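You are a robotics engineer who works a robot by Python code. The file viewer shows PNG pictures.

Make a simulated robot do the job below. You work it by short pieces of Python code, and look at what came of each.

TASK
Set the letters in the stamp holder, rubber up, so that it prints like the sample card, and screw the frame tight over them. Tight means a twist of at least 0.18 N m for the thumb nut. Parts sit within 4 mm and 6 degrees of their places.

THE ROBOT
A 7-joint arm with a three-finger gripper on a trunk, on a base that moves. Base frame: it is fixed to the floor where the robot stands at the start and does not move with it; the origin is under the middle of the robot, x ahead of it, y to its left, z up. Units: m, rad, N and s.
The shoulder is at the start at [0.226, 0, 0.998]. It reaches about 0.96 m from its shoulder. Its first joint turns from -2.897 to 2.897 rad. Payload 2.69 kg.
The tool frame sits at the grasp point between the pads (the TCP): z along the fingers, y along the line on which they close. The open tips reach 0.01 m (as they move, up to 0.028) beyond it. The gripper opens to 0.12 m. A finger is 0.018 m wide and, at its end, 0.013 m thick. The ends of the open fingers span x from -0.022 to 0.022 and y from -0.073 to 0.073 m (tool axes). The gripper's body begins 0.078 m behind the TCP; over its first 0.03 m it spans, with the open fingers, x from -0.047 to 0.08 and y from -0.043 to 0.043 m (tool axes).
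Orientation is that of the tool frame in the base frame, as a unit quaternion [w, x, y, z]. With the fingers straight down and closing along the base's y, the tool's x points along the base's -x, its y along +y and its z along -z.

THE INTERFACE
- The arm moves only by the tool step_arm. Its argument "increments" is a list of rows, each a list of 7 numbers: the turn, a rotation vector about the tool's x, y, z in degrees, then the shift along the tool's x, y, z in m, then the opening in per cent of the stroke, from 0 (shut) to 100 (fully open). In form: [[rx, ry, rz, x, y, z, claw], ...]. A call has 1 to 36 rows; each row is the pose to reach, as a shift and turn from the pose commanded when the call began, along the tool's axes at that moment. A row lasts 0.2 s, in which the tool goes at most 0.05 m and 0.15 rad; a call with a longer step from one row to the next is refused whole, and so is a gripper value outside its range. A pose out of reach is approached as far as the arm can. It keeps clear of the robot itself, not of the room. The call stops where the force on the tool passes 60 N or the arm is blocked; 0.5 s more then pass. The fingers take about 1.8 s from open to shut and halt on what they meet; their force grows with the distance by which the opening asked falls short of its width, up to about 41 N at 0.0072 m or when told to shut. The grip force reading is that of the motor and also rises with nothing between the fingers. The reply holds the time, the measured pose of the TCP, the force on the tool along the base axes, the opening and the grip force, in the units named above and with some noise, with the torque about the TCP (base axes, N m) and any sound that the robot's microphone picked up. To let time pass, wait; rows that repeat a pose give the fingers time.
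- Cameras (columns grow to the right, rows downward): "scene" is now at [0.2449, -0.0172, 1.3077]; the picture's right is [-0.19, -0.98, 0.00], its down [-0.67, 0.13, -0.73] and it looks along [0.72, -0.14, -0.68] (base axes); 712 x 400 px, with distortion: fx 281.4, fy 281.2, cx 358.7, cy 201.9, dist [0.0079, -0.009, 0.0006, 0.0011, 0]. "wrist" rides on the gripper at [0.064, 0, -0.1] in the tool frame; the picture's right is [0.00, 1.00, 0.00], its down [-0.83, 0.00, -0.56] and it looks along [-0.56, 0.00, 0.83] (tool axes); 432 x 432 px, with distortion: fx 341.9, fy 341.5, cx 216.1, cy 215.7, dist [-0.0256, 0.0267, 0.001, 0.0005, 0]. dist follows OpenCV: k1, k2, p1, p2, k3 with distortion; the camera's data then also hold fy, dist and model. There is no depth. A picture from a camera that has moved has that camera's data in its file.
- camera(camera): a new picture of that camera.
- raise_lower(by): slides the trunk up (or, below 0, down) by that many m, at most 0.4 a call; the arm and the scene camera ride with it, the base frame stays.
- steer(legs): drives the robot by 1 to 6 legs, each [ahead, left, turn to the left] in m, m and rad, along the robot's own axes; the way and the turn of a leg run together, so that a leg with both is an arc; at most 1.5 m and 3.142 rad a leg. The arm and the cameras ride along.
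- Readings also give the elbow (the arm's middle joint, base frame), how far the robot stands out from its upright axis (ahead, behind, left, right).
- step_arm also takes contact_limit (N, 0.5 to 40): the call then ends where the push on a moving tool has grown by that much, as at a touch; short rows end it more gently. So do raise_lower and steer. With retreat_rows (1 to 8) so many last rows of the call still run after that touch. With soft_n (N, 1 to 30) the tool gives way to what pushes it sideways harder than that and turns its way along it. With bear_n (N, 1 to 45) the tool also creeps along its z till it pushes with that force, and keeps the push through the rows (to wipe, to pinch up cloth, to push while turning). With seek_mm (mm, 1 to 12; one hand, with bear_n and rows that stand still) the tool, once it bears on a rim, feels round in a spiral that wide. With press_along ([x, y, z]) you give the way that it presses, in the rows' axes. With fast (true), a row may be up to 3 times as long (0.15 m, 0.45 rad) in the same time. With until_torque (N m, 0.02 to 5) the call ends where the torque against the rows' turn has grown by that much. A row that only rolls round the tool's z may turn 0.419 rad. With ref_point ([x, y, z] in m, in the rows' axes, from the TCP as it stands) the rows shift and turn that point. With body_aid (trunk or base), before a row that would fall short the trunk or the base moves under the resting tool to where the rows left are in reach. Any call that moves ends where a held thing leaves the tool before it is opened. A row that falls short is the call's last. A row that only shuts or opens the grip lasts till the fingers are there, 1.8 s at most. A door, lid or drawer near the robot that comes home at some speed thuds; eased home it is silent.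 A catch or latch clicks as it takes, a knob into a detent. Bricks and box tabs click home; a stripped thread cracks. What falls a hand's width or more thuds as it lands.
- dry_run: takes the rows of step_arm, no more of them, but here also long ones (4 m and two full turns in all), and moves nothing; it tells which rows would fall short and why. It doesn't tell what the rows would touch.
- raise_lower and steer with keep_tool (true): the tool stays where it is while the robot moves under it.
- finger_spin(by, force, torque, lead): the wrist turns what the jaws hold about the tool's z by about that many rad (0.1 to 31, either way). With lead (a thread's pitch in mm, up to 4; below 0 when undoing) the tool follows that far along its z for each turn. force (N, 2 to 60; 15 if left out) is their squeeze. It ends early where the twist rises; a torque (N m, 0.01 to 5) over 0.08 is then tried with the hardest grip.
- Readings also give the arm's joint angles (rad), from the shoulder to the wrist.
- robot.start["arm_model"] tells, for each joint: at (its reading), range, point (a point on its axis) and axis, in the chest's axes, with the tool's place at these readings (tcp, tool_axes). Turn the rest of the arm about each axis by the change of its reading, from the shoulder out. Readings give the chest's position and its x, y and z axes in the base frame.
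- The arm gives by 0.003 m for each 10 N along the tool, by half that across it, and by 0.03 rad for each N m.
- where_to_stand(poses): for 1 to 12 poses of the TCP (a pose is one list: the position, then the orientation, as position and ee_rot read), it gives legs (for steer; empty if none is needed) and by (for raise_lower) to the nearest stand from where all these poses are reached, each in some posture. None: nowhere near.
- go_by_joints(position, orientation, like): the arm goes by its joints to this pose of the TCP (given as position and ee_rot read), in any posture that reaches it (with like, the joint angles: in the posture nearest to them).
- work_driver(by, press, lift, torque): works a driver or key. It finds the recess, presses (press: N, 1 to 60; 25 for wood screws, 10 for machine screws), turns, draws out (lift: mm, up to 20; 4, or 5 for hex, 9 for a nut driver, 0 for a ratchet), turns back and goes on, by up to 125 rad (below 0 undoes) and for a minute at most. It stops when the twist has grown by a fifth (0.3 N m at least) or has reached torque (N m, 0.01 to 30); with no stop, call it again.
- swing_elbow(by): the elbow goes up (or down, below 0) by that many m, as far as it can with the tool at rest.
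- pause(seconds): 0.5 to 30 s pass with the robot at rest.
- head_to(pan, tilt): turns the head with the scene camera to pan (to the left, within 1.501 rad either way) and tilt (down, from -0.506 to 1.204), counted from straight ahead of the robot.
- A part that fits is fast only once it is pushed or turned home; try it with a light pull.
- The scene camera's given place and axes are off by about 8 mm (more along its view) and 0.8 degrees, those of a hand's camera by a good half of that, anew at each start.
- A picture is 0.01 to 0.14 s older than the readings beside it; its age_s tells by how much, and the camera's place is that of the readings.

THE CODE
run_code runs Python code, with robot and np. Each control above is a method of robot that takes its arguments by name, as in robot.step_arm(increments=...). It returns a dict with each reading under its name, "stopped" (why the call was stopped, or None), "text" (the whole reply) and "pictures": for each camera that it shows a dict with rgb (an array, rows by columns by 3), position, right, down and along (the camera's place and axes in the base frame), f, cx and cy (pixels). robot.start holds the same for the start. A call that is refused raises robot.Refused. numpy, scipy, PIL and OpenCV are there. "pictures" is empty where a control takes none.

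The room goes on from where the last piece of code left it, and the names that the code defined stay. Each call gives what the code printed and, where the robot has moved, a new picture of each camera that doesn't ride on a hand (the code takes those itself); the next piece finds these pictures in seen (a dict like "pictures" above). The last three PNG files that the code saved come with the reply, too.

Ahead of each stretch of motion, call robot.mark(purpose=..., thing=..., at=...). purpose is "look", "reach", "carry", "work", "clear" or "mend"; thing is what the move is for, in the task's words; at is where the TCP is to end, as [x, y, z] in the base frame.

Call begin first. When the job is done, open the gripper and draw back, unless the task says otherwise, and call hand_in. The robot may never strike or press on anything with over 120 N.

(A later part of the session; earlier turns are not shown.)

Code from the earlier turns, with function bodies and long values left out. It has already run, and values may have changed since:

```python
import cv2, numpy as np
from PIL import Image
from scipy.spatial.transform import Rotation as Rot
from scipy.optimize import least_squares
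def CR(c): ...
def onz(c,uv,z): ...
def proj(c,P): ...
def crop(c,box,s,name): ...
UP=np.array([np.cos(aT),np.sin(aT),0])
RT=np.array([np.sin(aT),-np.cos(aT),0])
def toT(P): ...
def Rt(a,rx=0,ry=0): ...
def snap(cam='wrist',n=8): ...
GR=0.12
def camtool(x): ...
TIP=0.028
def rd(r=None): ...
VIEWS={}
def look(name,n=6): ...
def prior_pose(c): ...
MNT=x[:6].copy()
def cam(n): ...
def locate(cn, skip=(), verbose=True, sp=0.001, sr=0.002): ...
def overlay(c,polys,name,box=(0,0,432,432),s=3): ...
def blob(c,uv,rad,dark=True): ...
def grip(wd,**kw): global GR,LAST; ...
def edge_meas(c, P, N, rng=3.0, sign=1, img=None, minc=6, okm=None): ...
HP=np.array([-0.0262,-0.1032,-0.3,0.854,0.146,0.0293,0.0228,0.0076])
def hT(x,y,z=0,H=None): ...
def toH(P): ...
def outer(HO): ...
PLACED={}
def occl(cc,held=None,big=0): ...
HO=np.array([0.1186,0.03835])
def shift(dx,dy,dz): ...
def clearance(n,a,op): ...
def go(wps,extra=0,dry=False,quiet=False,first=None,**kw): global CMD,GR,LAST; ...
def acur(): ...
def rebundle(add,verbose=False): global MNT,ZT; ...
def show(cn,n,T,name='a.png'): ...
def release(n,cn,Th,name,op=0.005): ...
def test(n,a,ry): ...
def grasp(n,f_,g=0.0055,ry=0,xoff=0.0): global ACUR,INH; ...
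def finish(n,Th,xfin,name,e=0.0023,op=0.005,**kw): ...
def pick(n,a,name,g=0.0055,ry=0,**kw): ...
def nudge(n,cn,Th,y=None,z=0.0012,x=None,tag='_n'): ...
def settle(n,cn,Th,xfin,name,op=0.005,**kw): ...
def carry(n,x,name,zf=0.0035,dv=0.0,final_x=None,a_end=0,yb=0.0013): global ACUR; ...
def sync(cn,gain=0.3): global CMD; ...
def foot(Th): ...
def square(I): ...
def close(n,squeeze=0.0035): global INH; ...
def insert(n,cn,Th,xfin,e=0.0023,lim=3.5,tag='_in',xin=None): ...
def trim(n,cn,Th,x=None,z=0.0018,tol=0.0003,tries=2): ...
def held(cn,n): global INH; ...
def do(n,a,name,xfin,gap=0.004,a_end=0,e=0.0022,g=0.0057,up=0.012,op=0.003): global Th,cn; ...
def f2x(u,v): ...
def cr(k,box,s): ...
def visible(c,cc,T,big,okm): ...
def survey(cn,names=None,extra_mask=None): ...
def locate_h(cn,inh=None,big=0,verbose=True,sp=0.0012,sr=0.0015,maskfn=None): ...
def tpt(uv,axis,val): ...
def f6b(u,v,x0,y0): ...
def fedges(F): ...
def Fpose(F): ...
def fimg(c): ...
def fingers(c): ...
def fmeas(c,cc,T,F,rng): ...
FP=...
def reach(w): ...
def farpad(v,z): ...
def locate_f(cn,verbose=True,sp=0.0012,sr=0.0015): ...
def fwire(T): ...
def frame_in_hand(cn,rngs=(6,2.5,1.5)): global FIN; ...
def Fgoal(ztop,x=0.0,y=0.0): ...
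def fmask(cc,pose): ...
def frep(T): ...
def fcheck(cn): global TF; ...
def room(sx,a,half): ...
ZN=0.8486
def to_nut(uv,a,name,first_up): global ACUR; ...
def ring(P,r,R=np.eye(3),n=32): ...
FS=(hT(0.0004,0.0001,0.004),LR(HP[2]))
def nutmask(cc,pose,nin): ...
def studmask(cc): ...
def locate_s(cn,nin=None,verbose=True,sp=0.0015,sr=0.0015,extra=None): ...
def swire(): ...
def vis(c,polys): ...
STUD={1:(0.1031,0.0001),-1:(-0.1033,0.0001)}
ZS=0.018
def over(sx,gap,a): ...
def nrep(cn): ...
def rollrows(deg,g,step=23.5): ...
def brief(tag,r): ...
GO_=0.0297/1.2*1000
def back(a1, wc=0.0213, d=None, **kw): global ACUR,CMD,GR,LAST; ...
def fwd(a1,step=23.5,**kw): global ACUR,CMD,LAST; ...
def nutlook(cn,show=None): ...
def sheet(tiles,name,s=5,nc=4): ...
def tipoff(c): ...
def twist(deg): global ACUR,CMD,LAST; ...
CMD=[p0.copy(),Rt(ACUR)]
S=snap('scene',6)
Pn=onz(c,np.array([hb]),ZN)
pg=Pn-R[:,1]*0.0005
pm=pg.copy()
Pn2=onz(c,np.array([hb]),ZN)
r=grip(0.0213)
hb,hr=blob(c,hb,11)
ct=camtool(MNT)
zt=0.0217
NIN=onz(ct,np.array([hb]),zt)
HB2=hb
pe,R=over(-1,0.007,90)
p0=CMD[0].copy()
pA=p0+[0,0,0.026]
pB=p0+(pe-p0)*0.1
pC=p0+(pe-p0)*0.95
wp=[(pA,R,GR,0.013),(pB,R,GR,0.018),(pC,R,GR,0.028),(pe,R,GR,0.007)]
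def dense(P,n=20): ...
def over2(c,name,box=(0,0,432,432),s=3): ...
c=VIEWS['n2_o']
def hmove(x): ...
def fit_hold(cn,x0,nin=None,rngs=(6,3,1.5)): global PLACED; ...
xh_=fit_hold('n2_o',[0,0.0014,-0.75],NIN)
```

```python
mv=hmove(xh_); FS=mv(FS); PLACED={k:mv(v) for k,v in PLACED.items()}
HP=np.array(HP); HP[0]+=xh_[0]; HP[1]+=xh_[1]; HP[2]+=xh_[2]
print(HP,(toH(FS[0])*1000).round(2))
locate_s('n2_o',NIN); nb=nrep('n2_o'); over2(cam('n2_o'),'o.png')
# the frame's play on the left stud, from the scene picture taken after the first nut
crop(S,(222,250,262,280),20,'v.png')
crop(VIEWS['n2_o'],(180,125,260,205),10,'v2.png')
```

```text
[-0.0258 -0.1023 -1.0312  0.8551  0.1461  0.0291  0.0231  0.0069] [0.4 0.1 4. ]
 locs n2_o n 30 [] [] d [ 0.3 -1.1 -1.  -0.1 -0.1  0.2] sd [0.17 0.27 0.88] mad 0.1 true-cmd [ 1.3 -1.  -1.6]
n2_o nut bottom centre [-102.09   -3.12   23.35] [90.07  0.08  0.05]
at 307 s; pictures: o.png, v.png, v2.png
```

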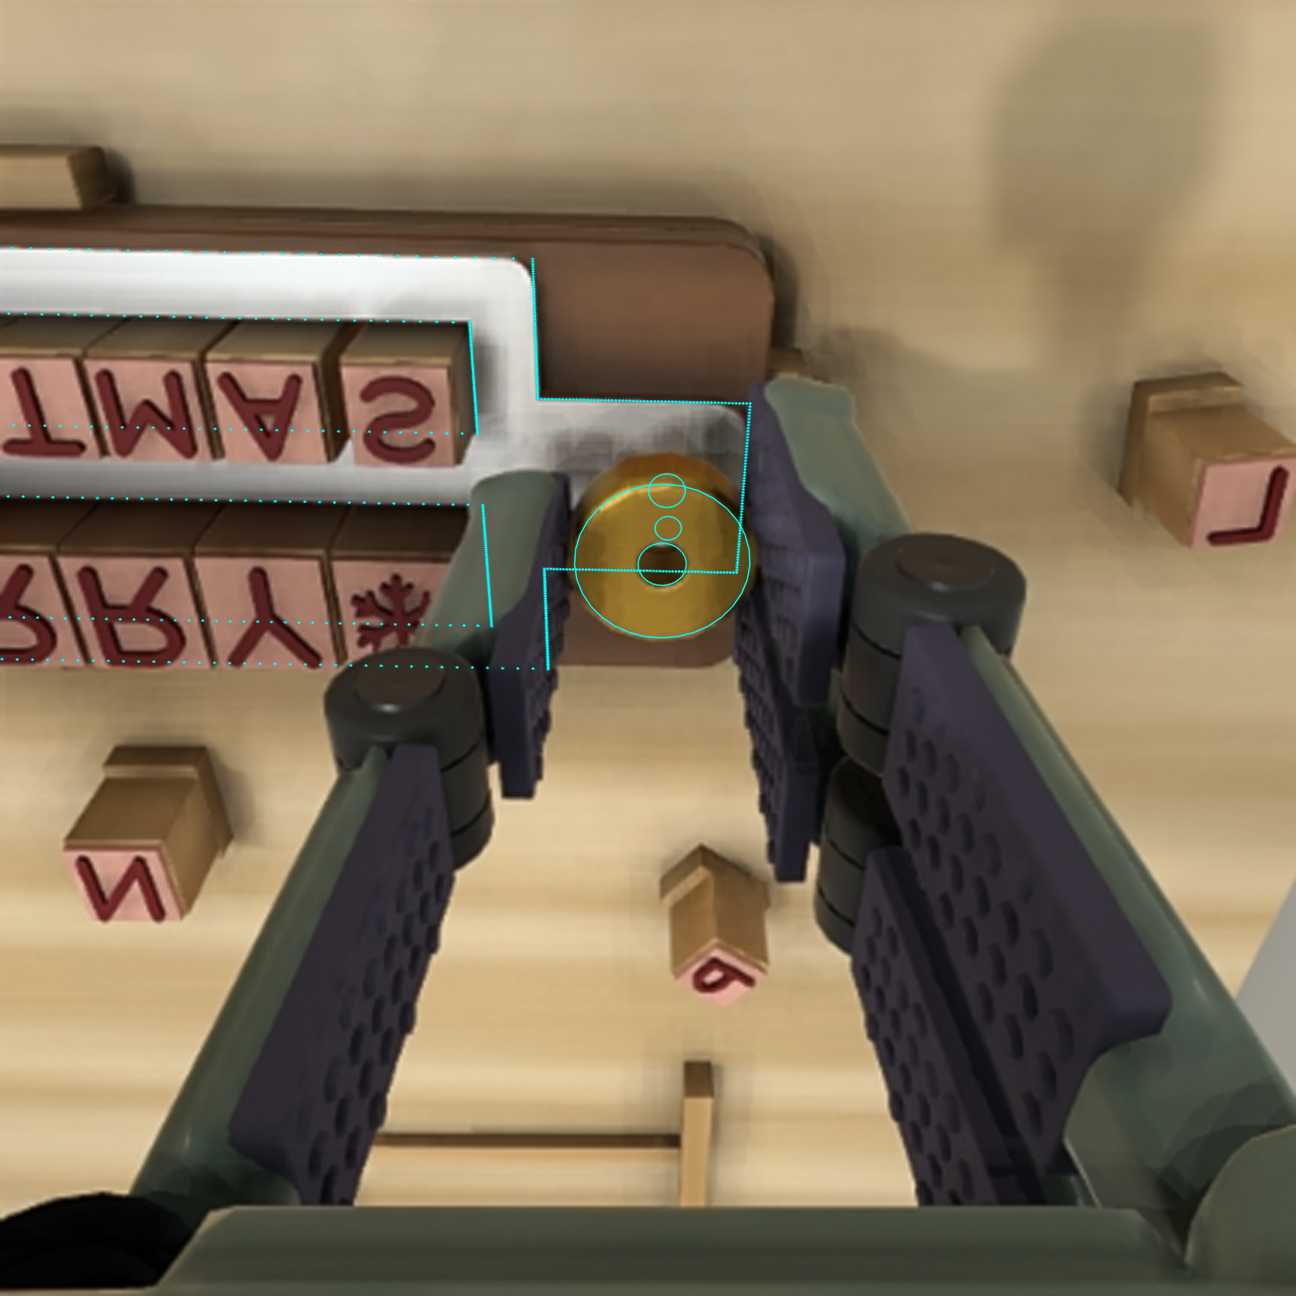

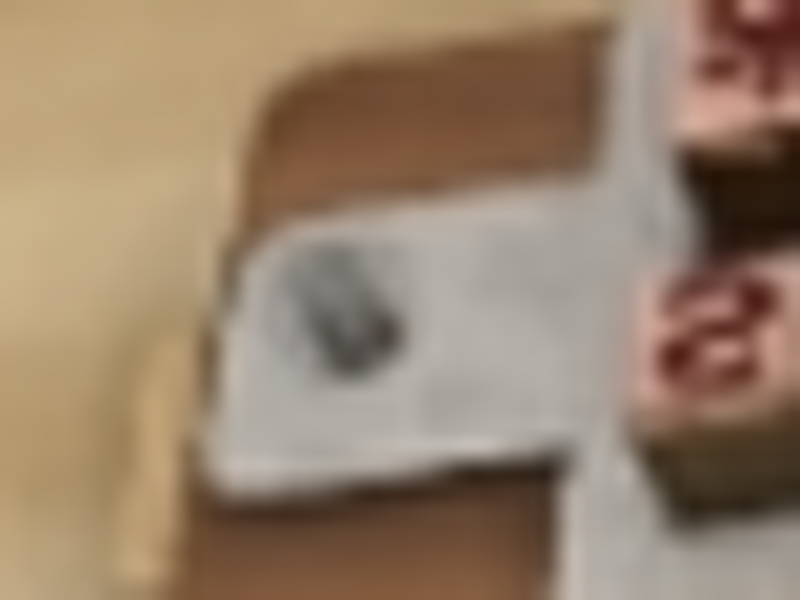

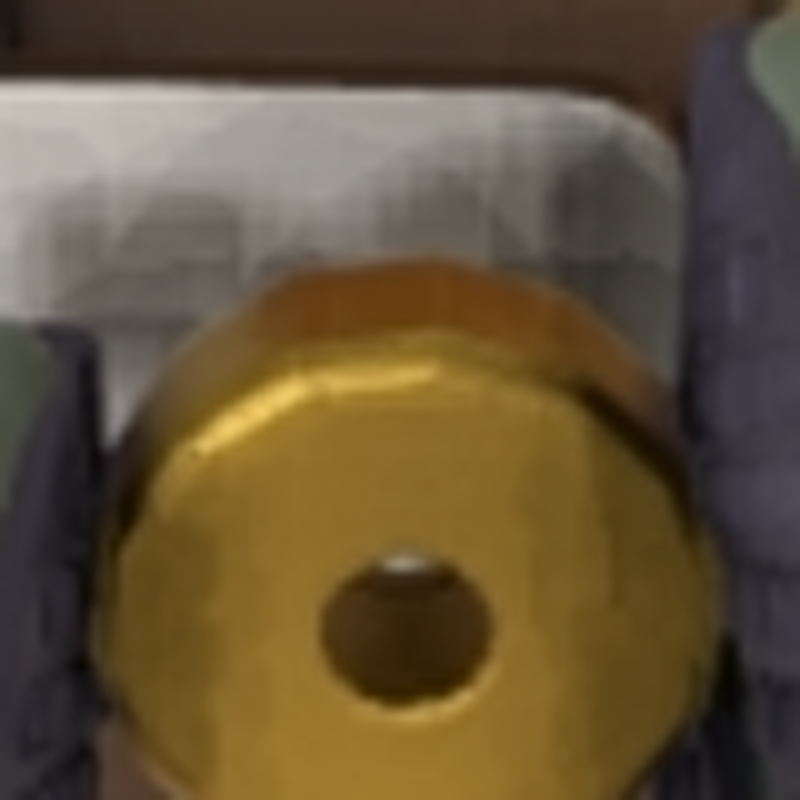

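```python
def hedge(cn):
    c=VIEWS[cn]; cc=cam(cn); P,N,N2=outer(HO); okm=fingers(c)&occl(cc)&nutmask(cc,c['pose'],NIN); okm[398:]=False
    fr=(P-cc['position'])@cc['along']>0.05; P,N,N2=P[fr],N[fr],N2[fr]
    q,n,g,ok=edge_meas(cc,P,N,4,okm=okm,minc=5)
    X=toH(onz(cc,q,HP[3])); 
    for k in ((0,1),(0,-1),(1,0),(-1,0)):
        m=ok&(N2==k).all(1)
        if m.sum()>1: print('  ',cn,k,m.sum(),(np.median(X[m][:,0 if k[0] else 1])*1000).round(2),'nom',(HO[0 if k[0] else 1]*1000).round(2))
hedge('n2_o')
sync('n2_o',0)
go([(shift(STUD[-1][0]-nb[0],STUD[-1][1]-nb[1],-0.0015),CMD[1],GR,0.003),(shift(STUD[-1][0]-nb[0],STUD[-1][1]-nb[1],ZS+0.0012-nb[2]),CMD[1],GR,0.003)],extra=2,contact_limit=3)
c=look('n2_o2',8); locate_s('n2_o2',NIN); nb=nrep('n2_o2'); print(blob(c,HB2,11)); hedge('n2_o2')
over2(cam('n2_o2'),'o.png',(0,40,300,240),4)
crop(c,(180,140,260,220),8,'v.png')
```

```text
n2_o (0, 1) 3 38.14 nom 38.35
   n2_o (0, -1) 16 -38.22 nom 38.35
t 308.5 rows 5  tip [-128.5 -101.3  879.3] ang [90.   0.1  0. ] F [-0.1, 0.2, -0.4] w 0.0243 11.4 q [ 0.72  1.77 -1.26  2.13 -1.23  1.72 -1.69] 
 locs n2_o2 n 29 [] [] d [ 0.  -0.4 -0.5 -0.  -0.1  0.3] sd [0.18 0.25 0.84] mad 0.08 true-cmd [-0.4  0.3 -0.3]
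n2_o2 nut bottom centre [-103.67    0.41   18.88] [90.04  0.14  0.03]
(array([220.2669, 187.7   ]), np.float32(8.049613))
   n2_o2 (0, 1) 2 37.97 nom 38.35
   n2_o2 (0, -1) 16 -38.11 nom 38.35
   n2_o2 (-1, 0) 2 -119.92 nom 118.6
at 309 s; pictures: scene, o.png, v.png
```

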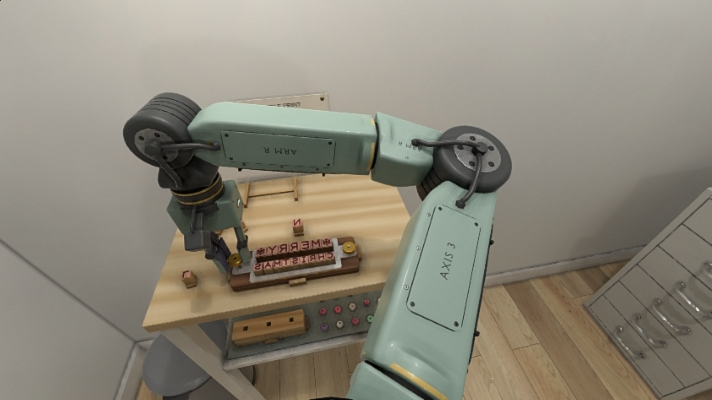

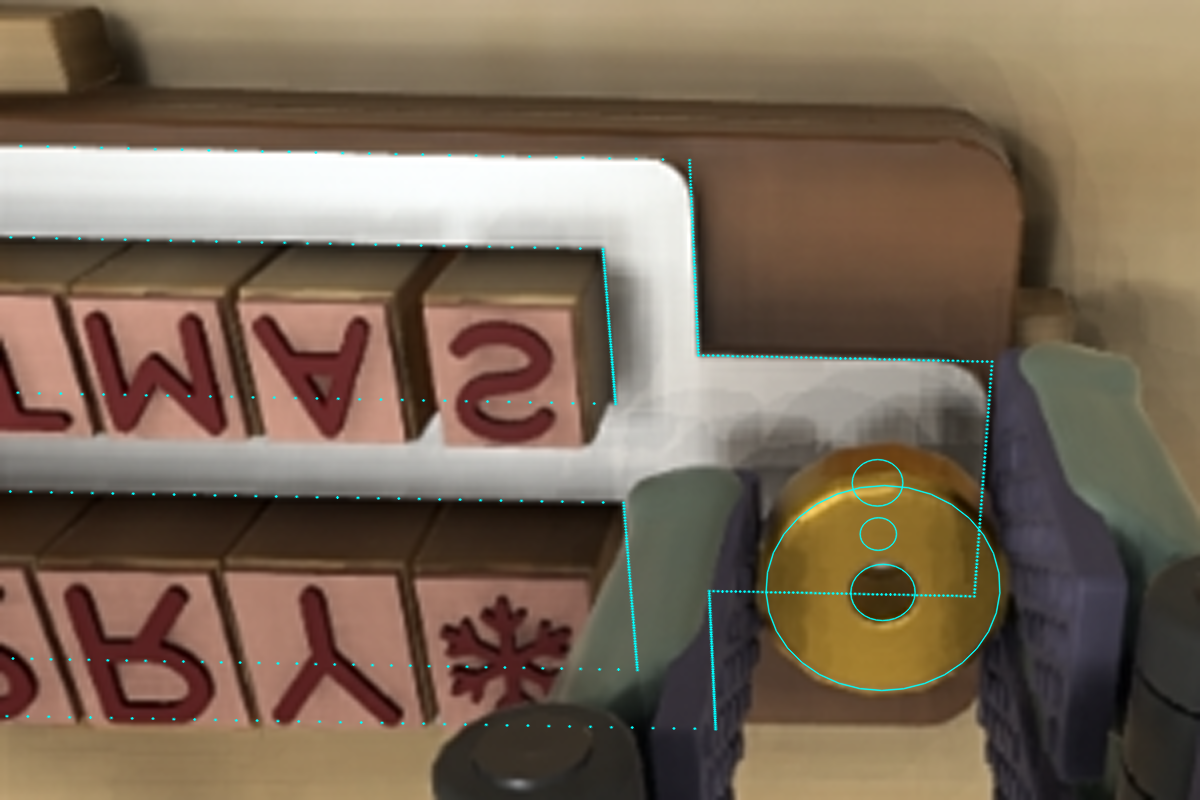

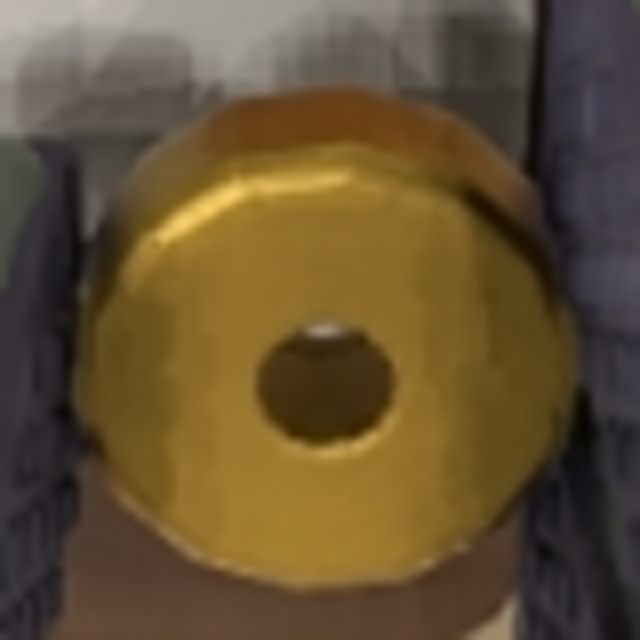

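```python
sync('n2_o2',0)
R=CMD[1]; d=R.T@(shift(0.00025,-0.0001,0)-CMD[0]); g=GR/1.2*1000
rows=[[0,0,0,float(d[0]),float(d[1]),0.0,g]]*12
r=robot.step_arm(increments=rows,bear_n=3.5); LAST=r; brief('bear',r)
c=look('n2_b',8); locate_s('n2_b',NIN); nb=nrep('n2_b'); print(blob(c,HB2,11))
crop(c,(108,100,324,316),4,'v.png')
```

```text
bear t 311.2  tip [-102.5   -0.4   12.4] a [90.   0.   0.1] F [-0.2, 0.4, -1.6] [0.28, -0.08, -0.37] tq [-0.01, -0.02, 0.0] w 0.0243 11.2 J7 -1.688 elb 1.0739 
 locs n2_b n 28 [] [] d [-0.4 -0.  -0.5 -0.  -0.   0.1] sd [0.16 0.24 0.78] mad 0.09 true-cmd [  0.2   0.8 -12. ]
n2_b nut bottom centre [-103.55    1.17    6.92] [90.03  0.07  0.08]
(array([220.3256, 188.1627]), np.float32(6.8904486))
at 311 s; pictures: scene, v.png
```

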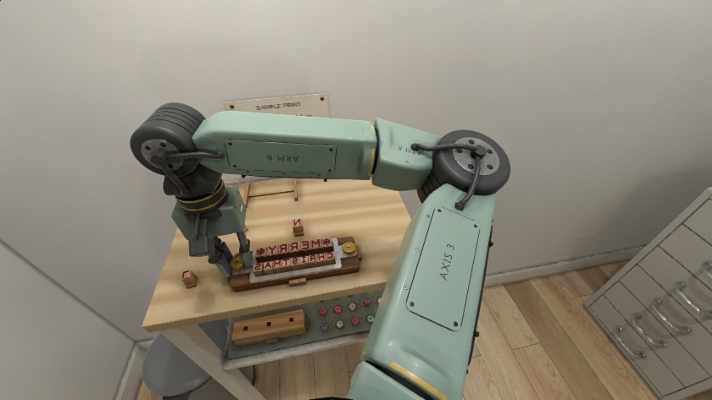

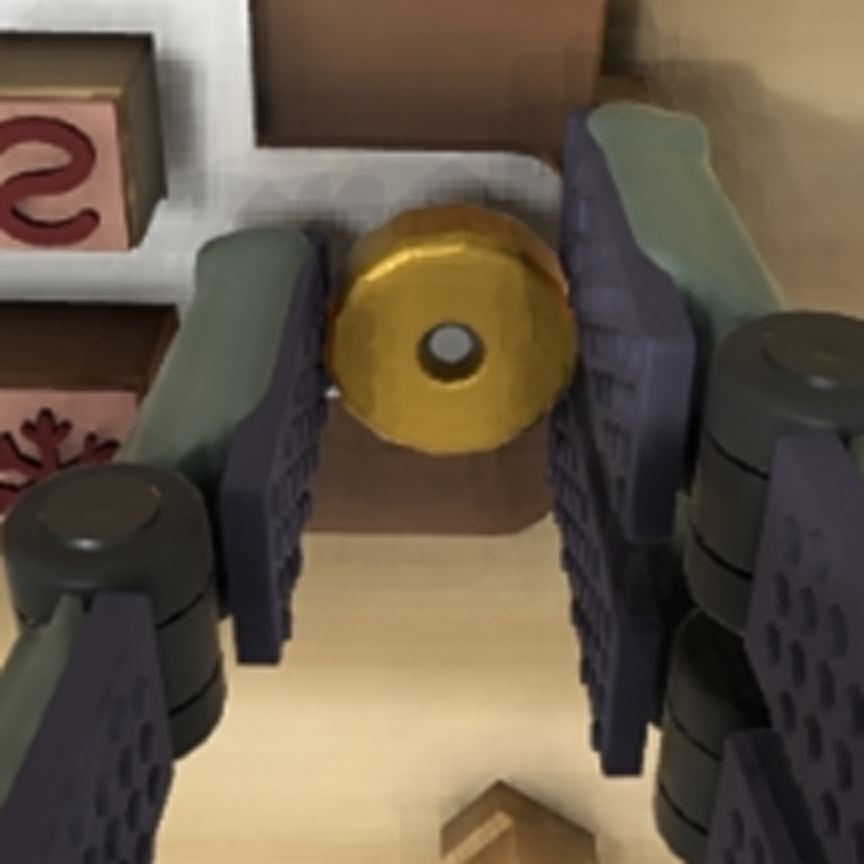

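```python
NIN=onz(camtool(MNT),np.array([HB2]),0.020); print(NIN*1000); nb=nrep('n2_b'); sync('n2_b',0)
d=CMD[1].T@(shift(-0.0003,0.0002,0)-CMD[0])
robot.mark(purpose='work',thing='second thumb nut',at=list(CMD[0]-[0,0,0.002]))
rows=[[0,0,0,0,0,0,g]]*2+[[0,0,96*k/12,float(d[0]*k/12),float(d[1]*k/12),0,g] for k in range(1,13)]; rows+=[rows[-1]]
r=robot.step_arm(increments=rows,bear_n=4,until_torque=0.12); LAST=r; brief('start',r)
if not r['stopped']: ACUR=-6
CMD=[rd()[0],Rt(ACUR)]
c=nutlook('n2_t1','v.png'); over2(cam('n2_t1'),'o.png')
```

```text
[-0.4419  0.6715 20.    ]
n2_b nut bottom centre [-103.5     0.23    8.62] [90.03  0.07  0.08]
start t 314.5  tip [-103.2   -0.7   10.6] a [-5.6 -0.2  0.4] F [-2.1, 1.6, 2.5] None tq [0.05, 0.01, 0.02] w 0.0243 10.5 J7 -0.098 elb 1.1423 
  n2_t1 tip [-102.73   -0.03   11.68] [-5.7 -0.3  0.3] n 41
at 315 s; pictures: scene, v.png, o.png
```

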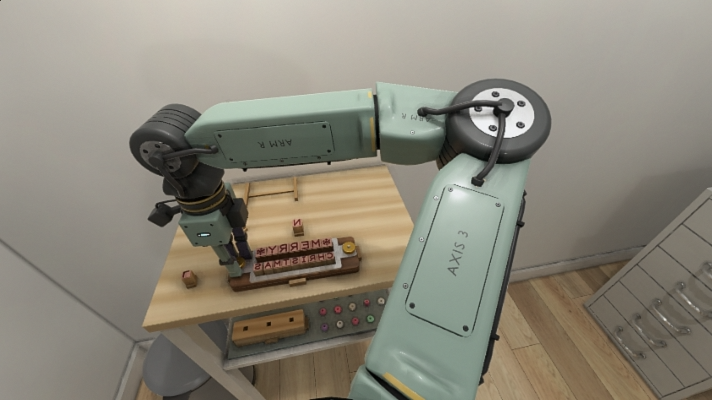

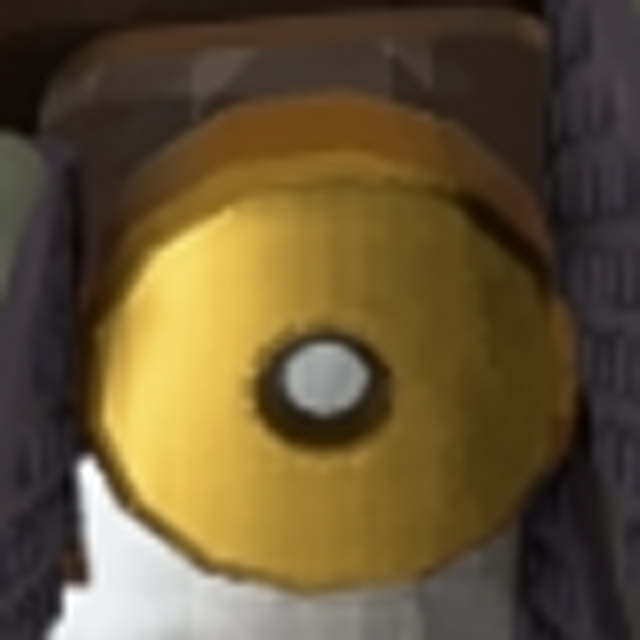

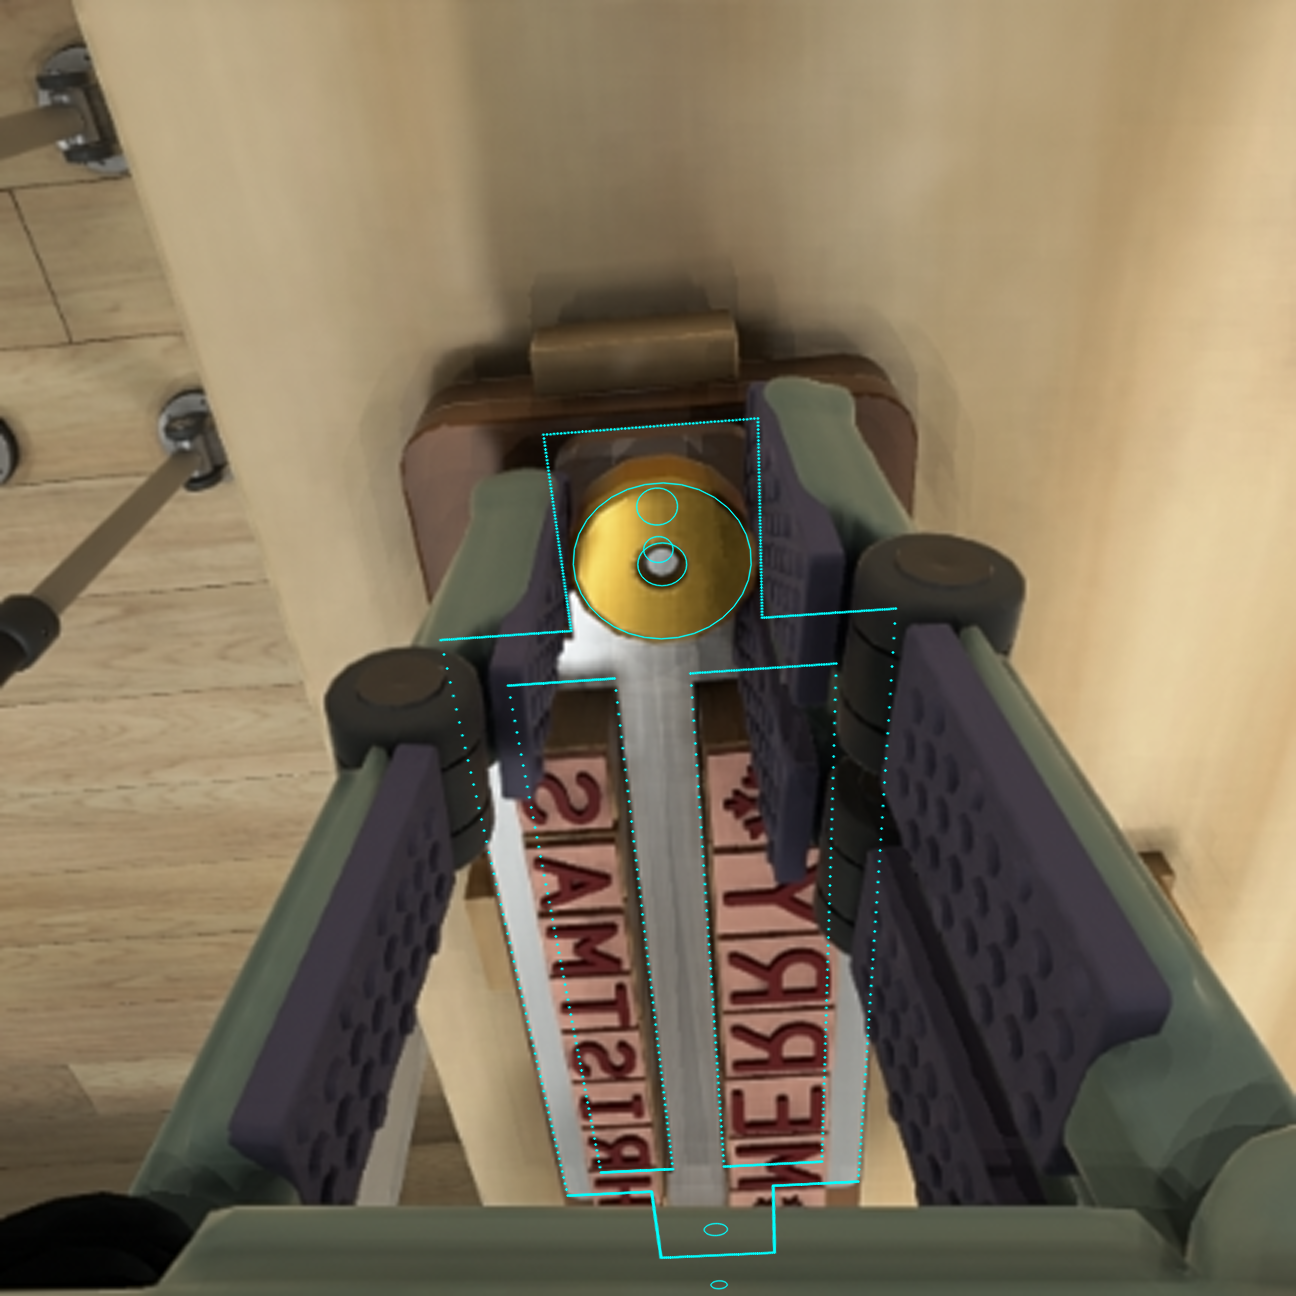

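```python
print([l for l in LAST['text'].split('\n') if 'allow' in l])
t=robot.dry_run(increments=rollrows(-148,GO_))['text']; print(t)
assert 'every row is in reach' in t
tiles=[]
for k in range(5):
    r=back(142)
    if r['stopped']: break
    c=nutlook('n2_k%da'%k); tiles.append(np.clip(c['rgb'][140:220,180:260],0,255).astype(np.uint8))
    r=fwd(-6,until_torque=0.10)
    c=nutlook('n2_k%db'%k); tiles.append(np.clip(c['rgb'][140:220,180:260],0,255).astype(np.uint8))
    if r['stopped'] or abs(r['wrist_torque'][2])>0.09: break
sheet(tiles,'v.png')
```

```text
["joints allow a turn about the tool's z of: [3.142, -2.967]"]
every row is in reach
back t 317.9  tip [-101.6   -0.5   10. ] a [142.   -0.2  -0.3] F [-0.6, -0.2, 0.4] [0.1, -0.24, 0.03] tq [-0.01, 0.01, -0.01] w 0.0248 10.1 J7 -2.583 elb 1.0572 
  n2_k0a tip [-101.91   -0.31    9.65] [142.1  -0.2  -0.3] n 25
fwd  t 320.0  tip [-104.2   -0.9    8.4] a [-6.   0.   0.3] F [1.3, 0.4, 0.1] None tq [0.05, 0.01, -0.04] w 0.0242 10.7 J7 -0.051 elb 1.112 
  n2_k0b tip [-103.54   -0.24   10.19] [-5.9  0.   0.3] n 37
back t 323.3  tip [-102.8   -0.3   10.5] a [142.3  -0.2  -0. ] F [-0.3, -0.2, -0.6] [0.26, -0.22, 0.04] tq [-0.03, 0.01, 0.02] w 0.0242 11.6 J7 -2.599 elb 1.0686 
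  n2_k1a tip [-102.67    0.      9.11] [142.5  -0.1  -0.1] n 25
fwd  t 325.9  tip [-102.1    0.5   10.8] a [-5.6 -0.   0.1] F [-0.7, 0.3, -2.5] None tq [0.08, 0.02, 0.0] w 0.0242 10.8 J7 -0.073 elb 1.1198 
  n2_k1b tip [-103.02    1.14   10.91] [-5.6  0.   0.3] n 41
back t 328.9  tip [-101.8    0.4   10.8] a [142.   -0.1  -0.4] F [1.0, -1.0, -0.4] [-0.2, -0.66, -0.01] tq [-0.06, -0.03, 0.0] w 0.024 7.8 J7 -2.583 elb 1.0583 
  n2_k2a tip [-102.42   -0.13    9.77] [142.2  -0.   -0.3] n 26
fwd  t 331.1  tip [-103.5   -0.1   10.5] a [-6.1 -0.1  0.3] F [4.5, 0.2, 0.1] None tq [0.0, -0.09, 0.05] w 0.024 11.2 J7 -0.045 elb 1.1117 
  n2_k2b tip [-103.61    0.74   10.62] [-6.2 -0.1  0.5] n 40
back t 334.7  tip [-102.8    0.    10.7] a [142.1  -0.1  -0. ] F [-0.2, 0.0, 0.1] [0.3, -0.5, -0.16] tq [-0.01, 0.05, 0.02] w 0.0245 11.8 J7 -2.594 elb 1.0671 
  n2_k3a tip [-101.9    -0.1     9.85] [142.2  -0.1  -0.2] n 25
fwd  t 336.7  tip [-104.8    0.2    9.5] a [-6.  -0.   0.4] F [2.8, 2.6, -0.4] None tq [0.03, -0.09, 0.05] w 0.0245 11.5 J7 -0.063 elb 1.1232 
  n2_k3b tip [-103.81    0.9    10.96] [-5.8  0.1  0.5] n 42
back t 340.1  tip [-103.5   -0.6    9.1] a [142.1  -0.2  -0.4] F [2.6, -2.0, 0.0] [0.62, -0.89, -0.01] tq [0.0, -0.02, 0.03] w 0.0245 12.1 J7 -2.58 elb 1.0526 
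  n2_k4a tip [-102.36    0.13    8.94] [142.1  -0.1  -0.3] n 25
fwd  t 342.1  tip [-102.8    0.1    9.5] a [-6.1 -0.1  0.3] F [1.8, 2.5, -0.2] None tq [0.07, -0.02, 0.02] w 0.0245 11.0 J7 -0.058 elb 1.1179 
  n2_k4b tip [-102.82   -0.1     9.36] [-6.   0.   0.4] n 40
at 342 s; pictures: scene, v.png
```

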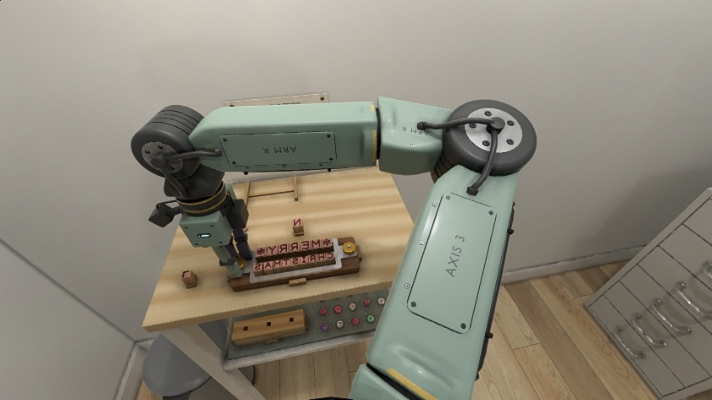

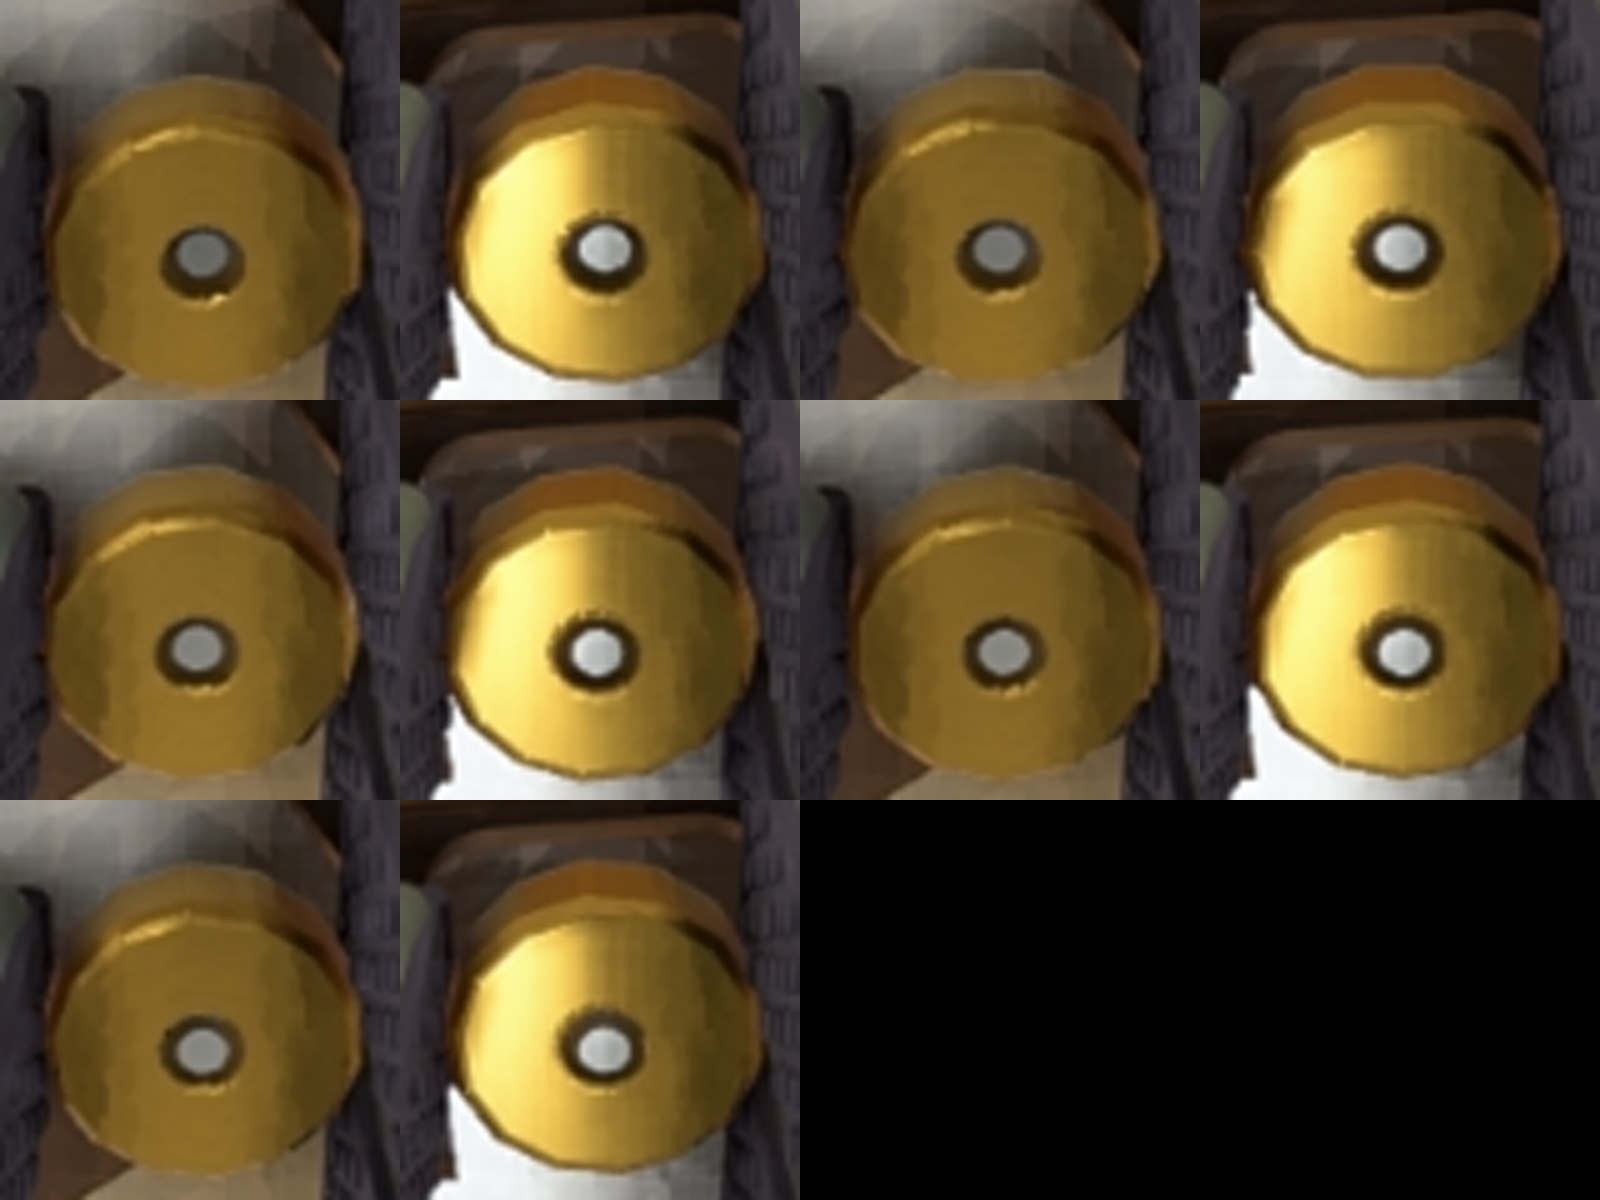

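```python
tiles=[]
for k in range(5,12):
    r=back(142)
    if r['stopped']: break
    c=nutlook('n2_k%da'%k); tiles.append(np.clip(c['rgb'][140:220,180:260],0,255).astype(np.uint8))
    r=fwd(-6,until_torque=0.10)
    c=nutlook('n2_k%db'%k); tiles.append(np.clip(c['rgb'][140:220,180:260],0,255).astype(np.uint8))
    if r['stopped'] or abs(r['wrist_torque'][2])>0.10: break
print(r['text']); print(ACUR)
sheet(tiles,'v.png')
```

```text
back t 345.3  tip [-102.7   -0.1   10. ] a [142.3  -0.1  -0.2] F [0.7, 0.2, 1.0] [0.22, -0.29, -0.28] tq [0.01, -0.02, -0.03] w 0.0245 10.5 J7 -2.583 elb 1.0529 
  n2_k5a tip [-103.25    0.16    9.32] [142.4  -0.3  -0.1] n 24
fwd  t 347.3  tip [-102.    -0.1    9.5] a [-5.8 -0.3  0. ] F [0.1, -1.3, -0.1] None tq [0.01, -0.04, 0.09] w 0.0241 10.2 J7 -0.059 elb 1.1159 
  n2_k5b tip [-102.23    0.87   10.16] [-5.7 -0.2  0.2] n 41
back t 350.5  tip [-102.9   -1.2   10.8] a [142.3  -0.1  -0.2] F [0.0, -0.2, -0.2] [0.29, -0.33, 0.28] tq [-0.06, -0.01, -0.03] w 0.0245 11.9 J7 -2.583 elb 1.0536 
  n2_k6a tip [-102.3    -0.01    9.79] [142.4  -0.1  -0.2] n 24
fwd  t 352.6  tip [-103.4   -1.     9.6] a [-6.1  0.2  0.2] F [2.5, 2.3, 0.4] None tq [0.03, -0.06, 0.01] w 0.0245 11.4 J7 -0.068 elb 1.1218 
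  n2_k6b tip [-103.16    0.2    10.24] [-6.   0.1  0.4] n 41
back t 355.8  tip [-102.7   -0.5   11.7] a [142.1   0.1  -0.2] F [-0.9, 0.0, 0.4] [-0.05, -0.05, 0.34] tq [-0.02, 0.0, 0.03] w 0.0247 15.7 J7 -2.588 elb 1.0582 
  n2_k7a tip [-101.64   -0.21   10.03] [142.3   0.2  -0.1] n 26
fwd  t 357.8  tip [-103.2   -0.3    9.1] a [-6.  -0.1  0.3] F [-0.5, 1.6, 0.3] None tq [0.04, 0.0, 0.0] w 0.0246 14.1 J7 -0.054 elb 1.1106 
  n2_k7b tip [-103.33    0.62   10.74] [-5.8 -0.   0.4] n 43
back t 361.1  tip [-102.7    0.7    9.5] a [142.1  -0.1  -0.1] F [0.0, -0.9, -0.3] [0.02, -0.38, 0.02] tq [0.02, -0.01, 0.0] w 0.0247 15.3 J7 -2.592 elb 1.0655 
  n2_k8a tip [-102.25   -0.1     9.01] [142.1   0.1  -0. ] n 25
fwd  t 363.5  tip [-103.    -1.     9.3] a [-5.9  0.1  0. ] F [-0.5, 0.8, -0.5] None tq [0.01, 0.0, -0.05] w 0.0242 13.7 J7 -0.07 elb 1.1232 
  n2_k8b tip [-102.94    0.32    9.87] [-5.7  0.1  0.2] n 44
back t 367.0  tip [-102.6    1.    12.3] a [142.   0.   0.] F [0.3, -0.2, 1.8] [-0.21, -0.03, 0.24] tq [-0.02, 0.01, 0.02] w 0.024 11.4 J7 -2.58 elb 1.0563 
  n2_k9a tip [-102.5    -0.38   10.58] [142.1   0.1   0.1] n 26
fwd  t 368.2 STOP stopped in row 4: the torque grew by the amount asked; the commanded pose is now the measu tip [-103.5   -0.5    9.8] a [104.1  -0.2   0.2] F [-0.4, 1.0, 0.2] None tq [0.1, -0.02, -0.09] w 0.0244 16.5 J7 -1.941 elb 1.0809 
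  n2_k9b tip [-103.94   -0.16   12.94] [104.   -0.2   0.1] n 26
t: 368.2
position: [0.7581, 0.0635, 0.8929]
ee_rot: [-0.001, 0.171, 0.985, 0.002]
force: [-0.4, 1.0, 0.2]
wrist_torque: [0.1, -0.02, -0.09]
gripper_width: 0.0244
gripper_force: 16.5
joint angles: [0.73, 1.78, -1.304, 2.147, -1.246, 1.672, -1.941]
elbow: [0.5027, -0.1874, 1.0809]
joints allow a turn about the tool's z of: [5.061, -1.047]
trunk travel left (down, up): [-0.574, 0.039]
robot x, y, heading: [0.196, 0.278, -0.602]
stands out: [0.631, 0.306, 0.306, 0.306]
chest position: [0.302, 0.2043, 0.996]
chest axes: [[0.8224, -0.569, 0.0002], [0.569, 0.8224, -0.0001], [-0.0001, 0.0002, 1.0]]
head pan, tilt: [-0.192, 0.75]
stopped in row 4: the torque grew by the amount asked; the commanded pose is now the measured one
104.03248354075055
at 368 s; pictures: scene, v.png
```

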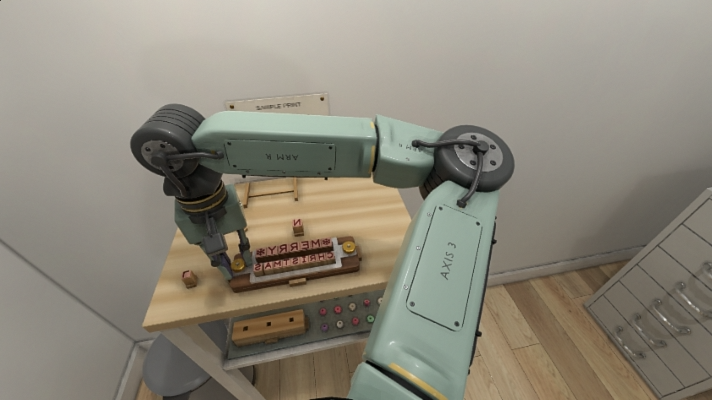

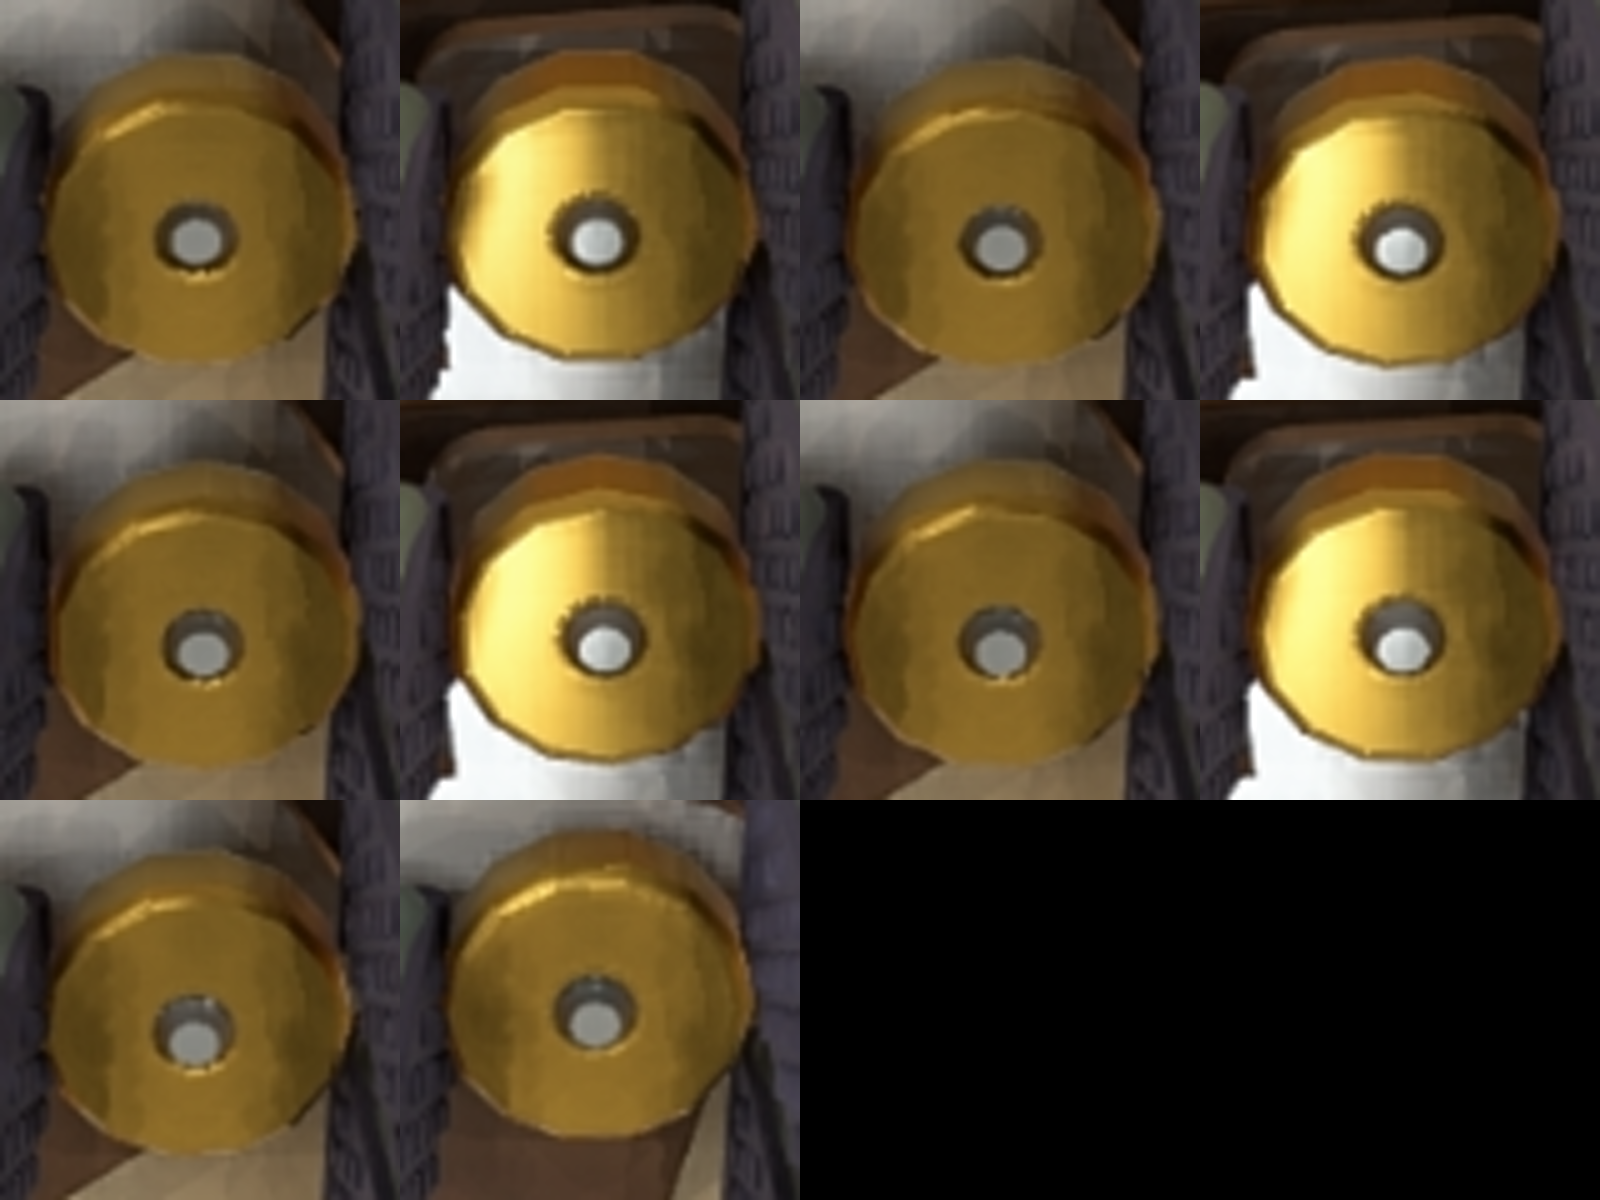

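```python
locate('n2_k9b'); ps=VIEWS['n2_k9b']['pose']; print((toH(ps[0]+ps[1][:,2]*TIP)*1000).round(2))
x_=fit_hold('n2_k9b',[0,0,0],NIN)
over2(cam('n2_k9b'),'o.png')
S=snap('scene',8); crop(S,(205,225,375,305),7,'v2.png')
```

```text
loc n2_k9b [] d [0. 0. 0. 0. 0. 0.] res [] true-cmd [-0.5 -0.1  1.4]
[-104.03   -0.57   11.21]
6 24 [-0.37  0.06  0.73] 0.1
3 28 [-0.39  0.02  0.68] 0.11
1.5 28 [-0.39  0.02  0.68] 0.13
at 368 s; pictures: o.png, v2.png
```

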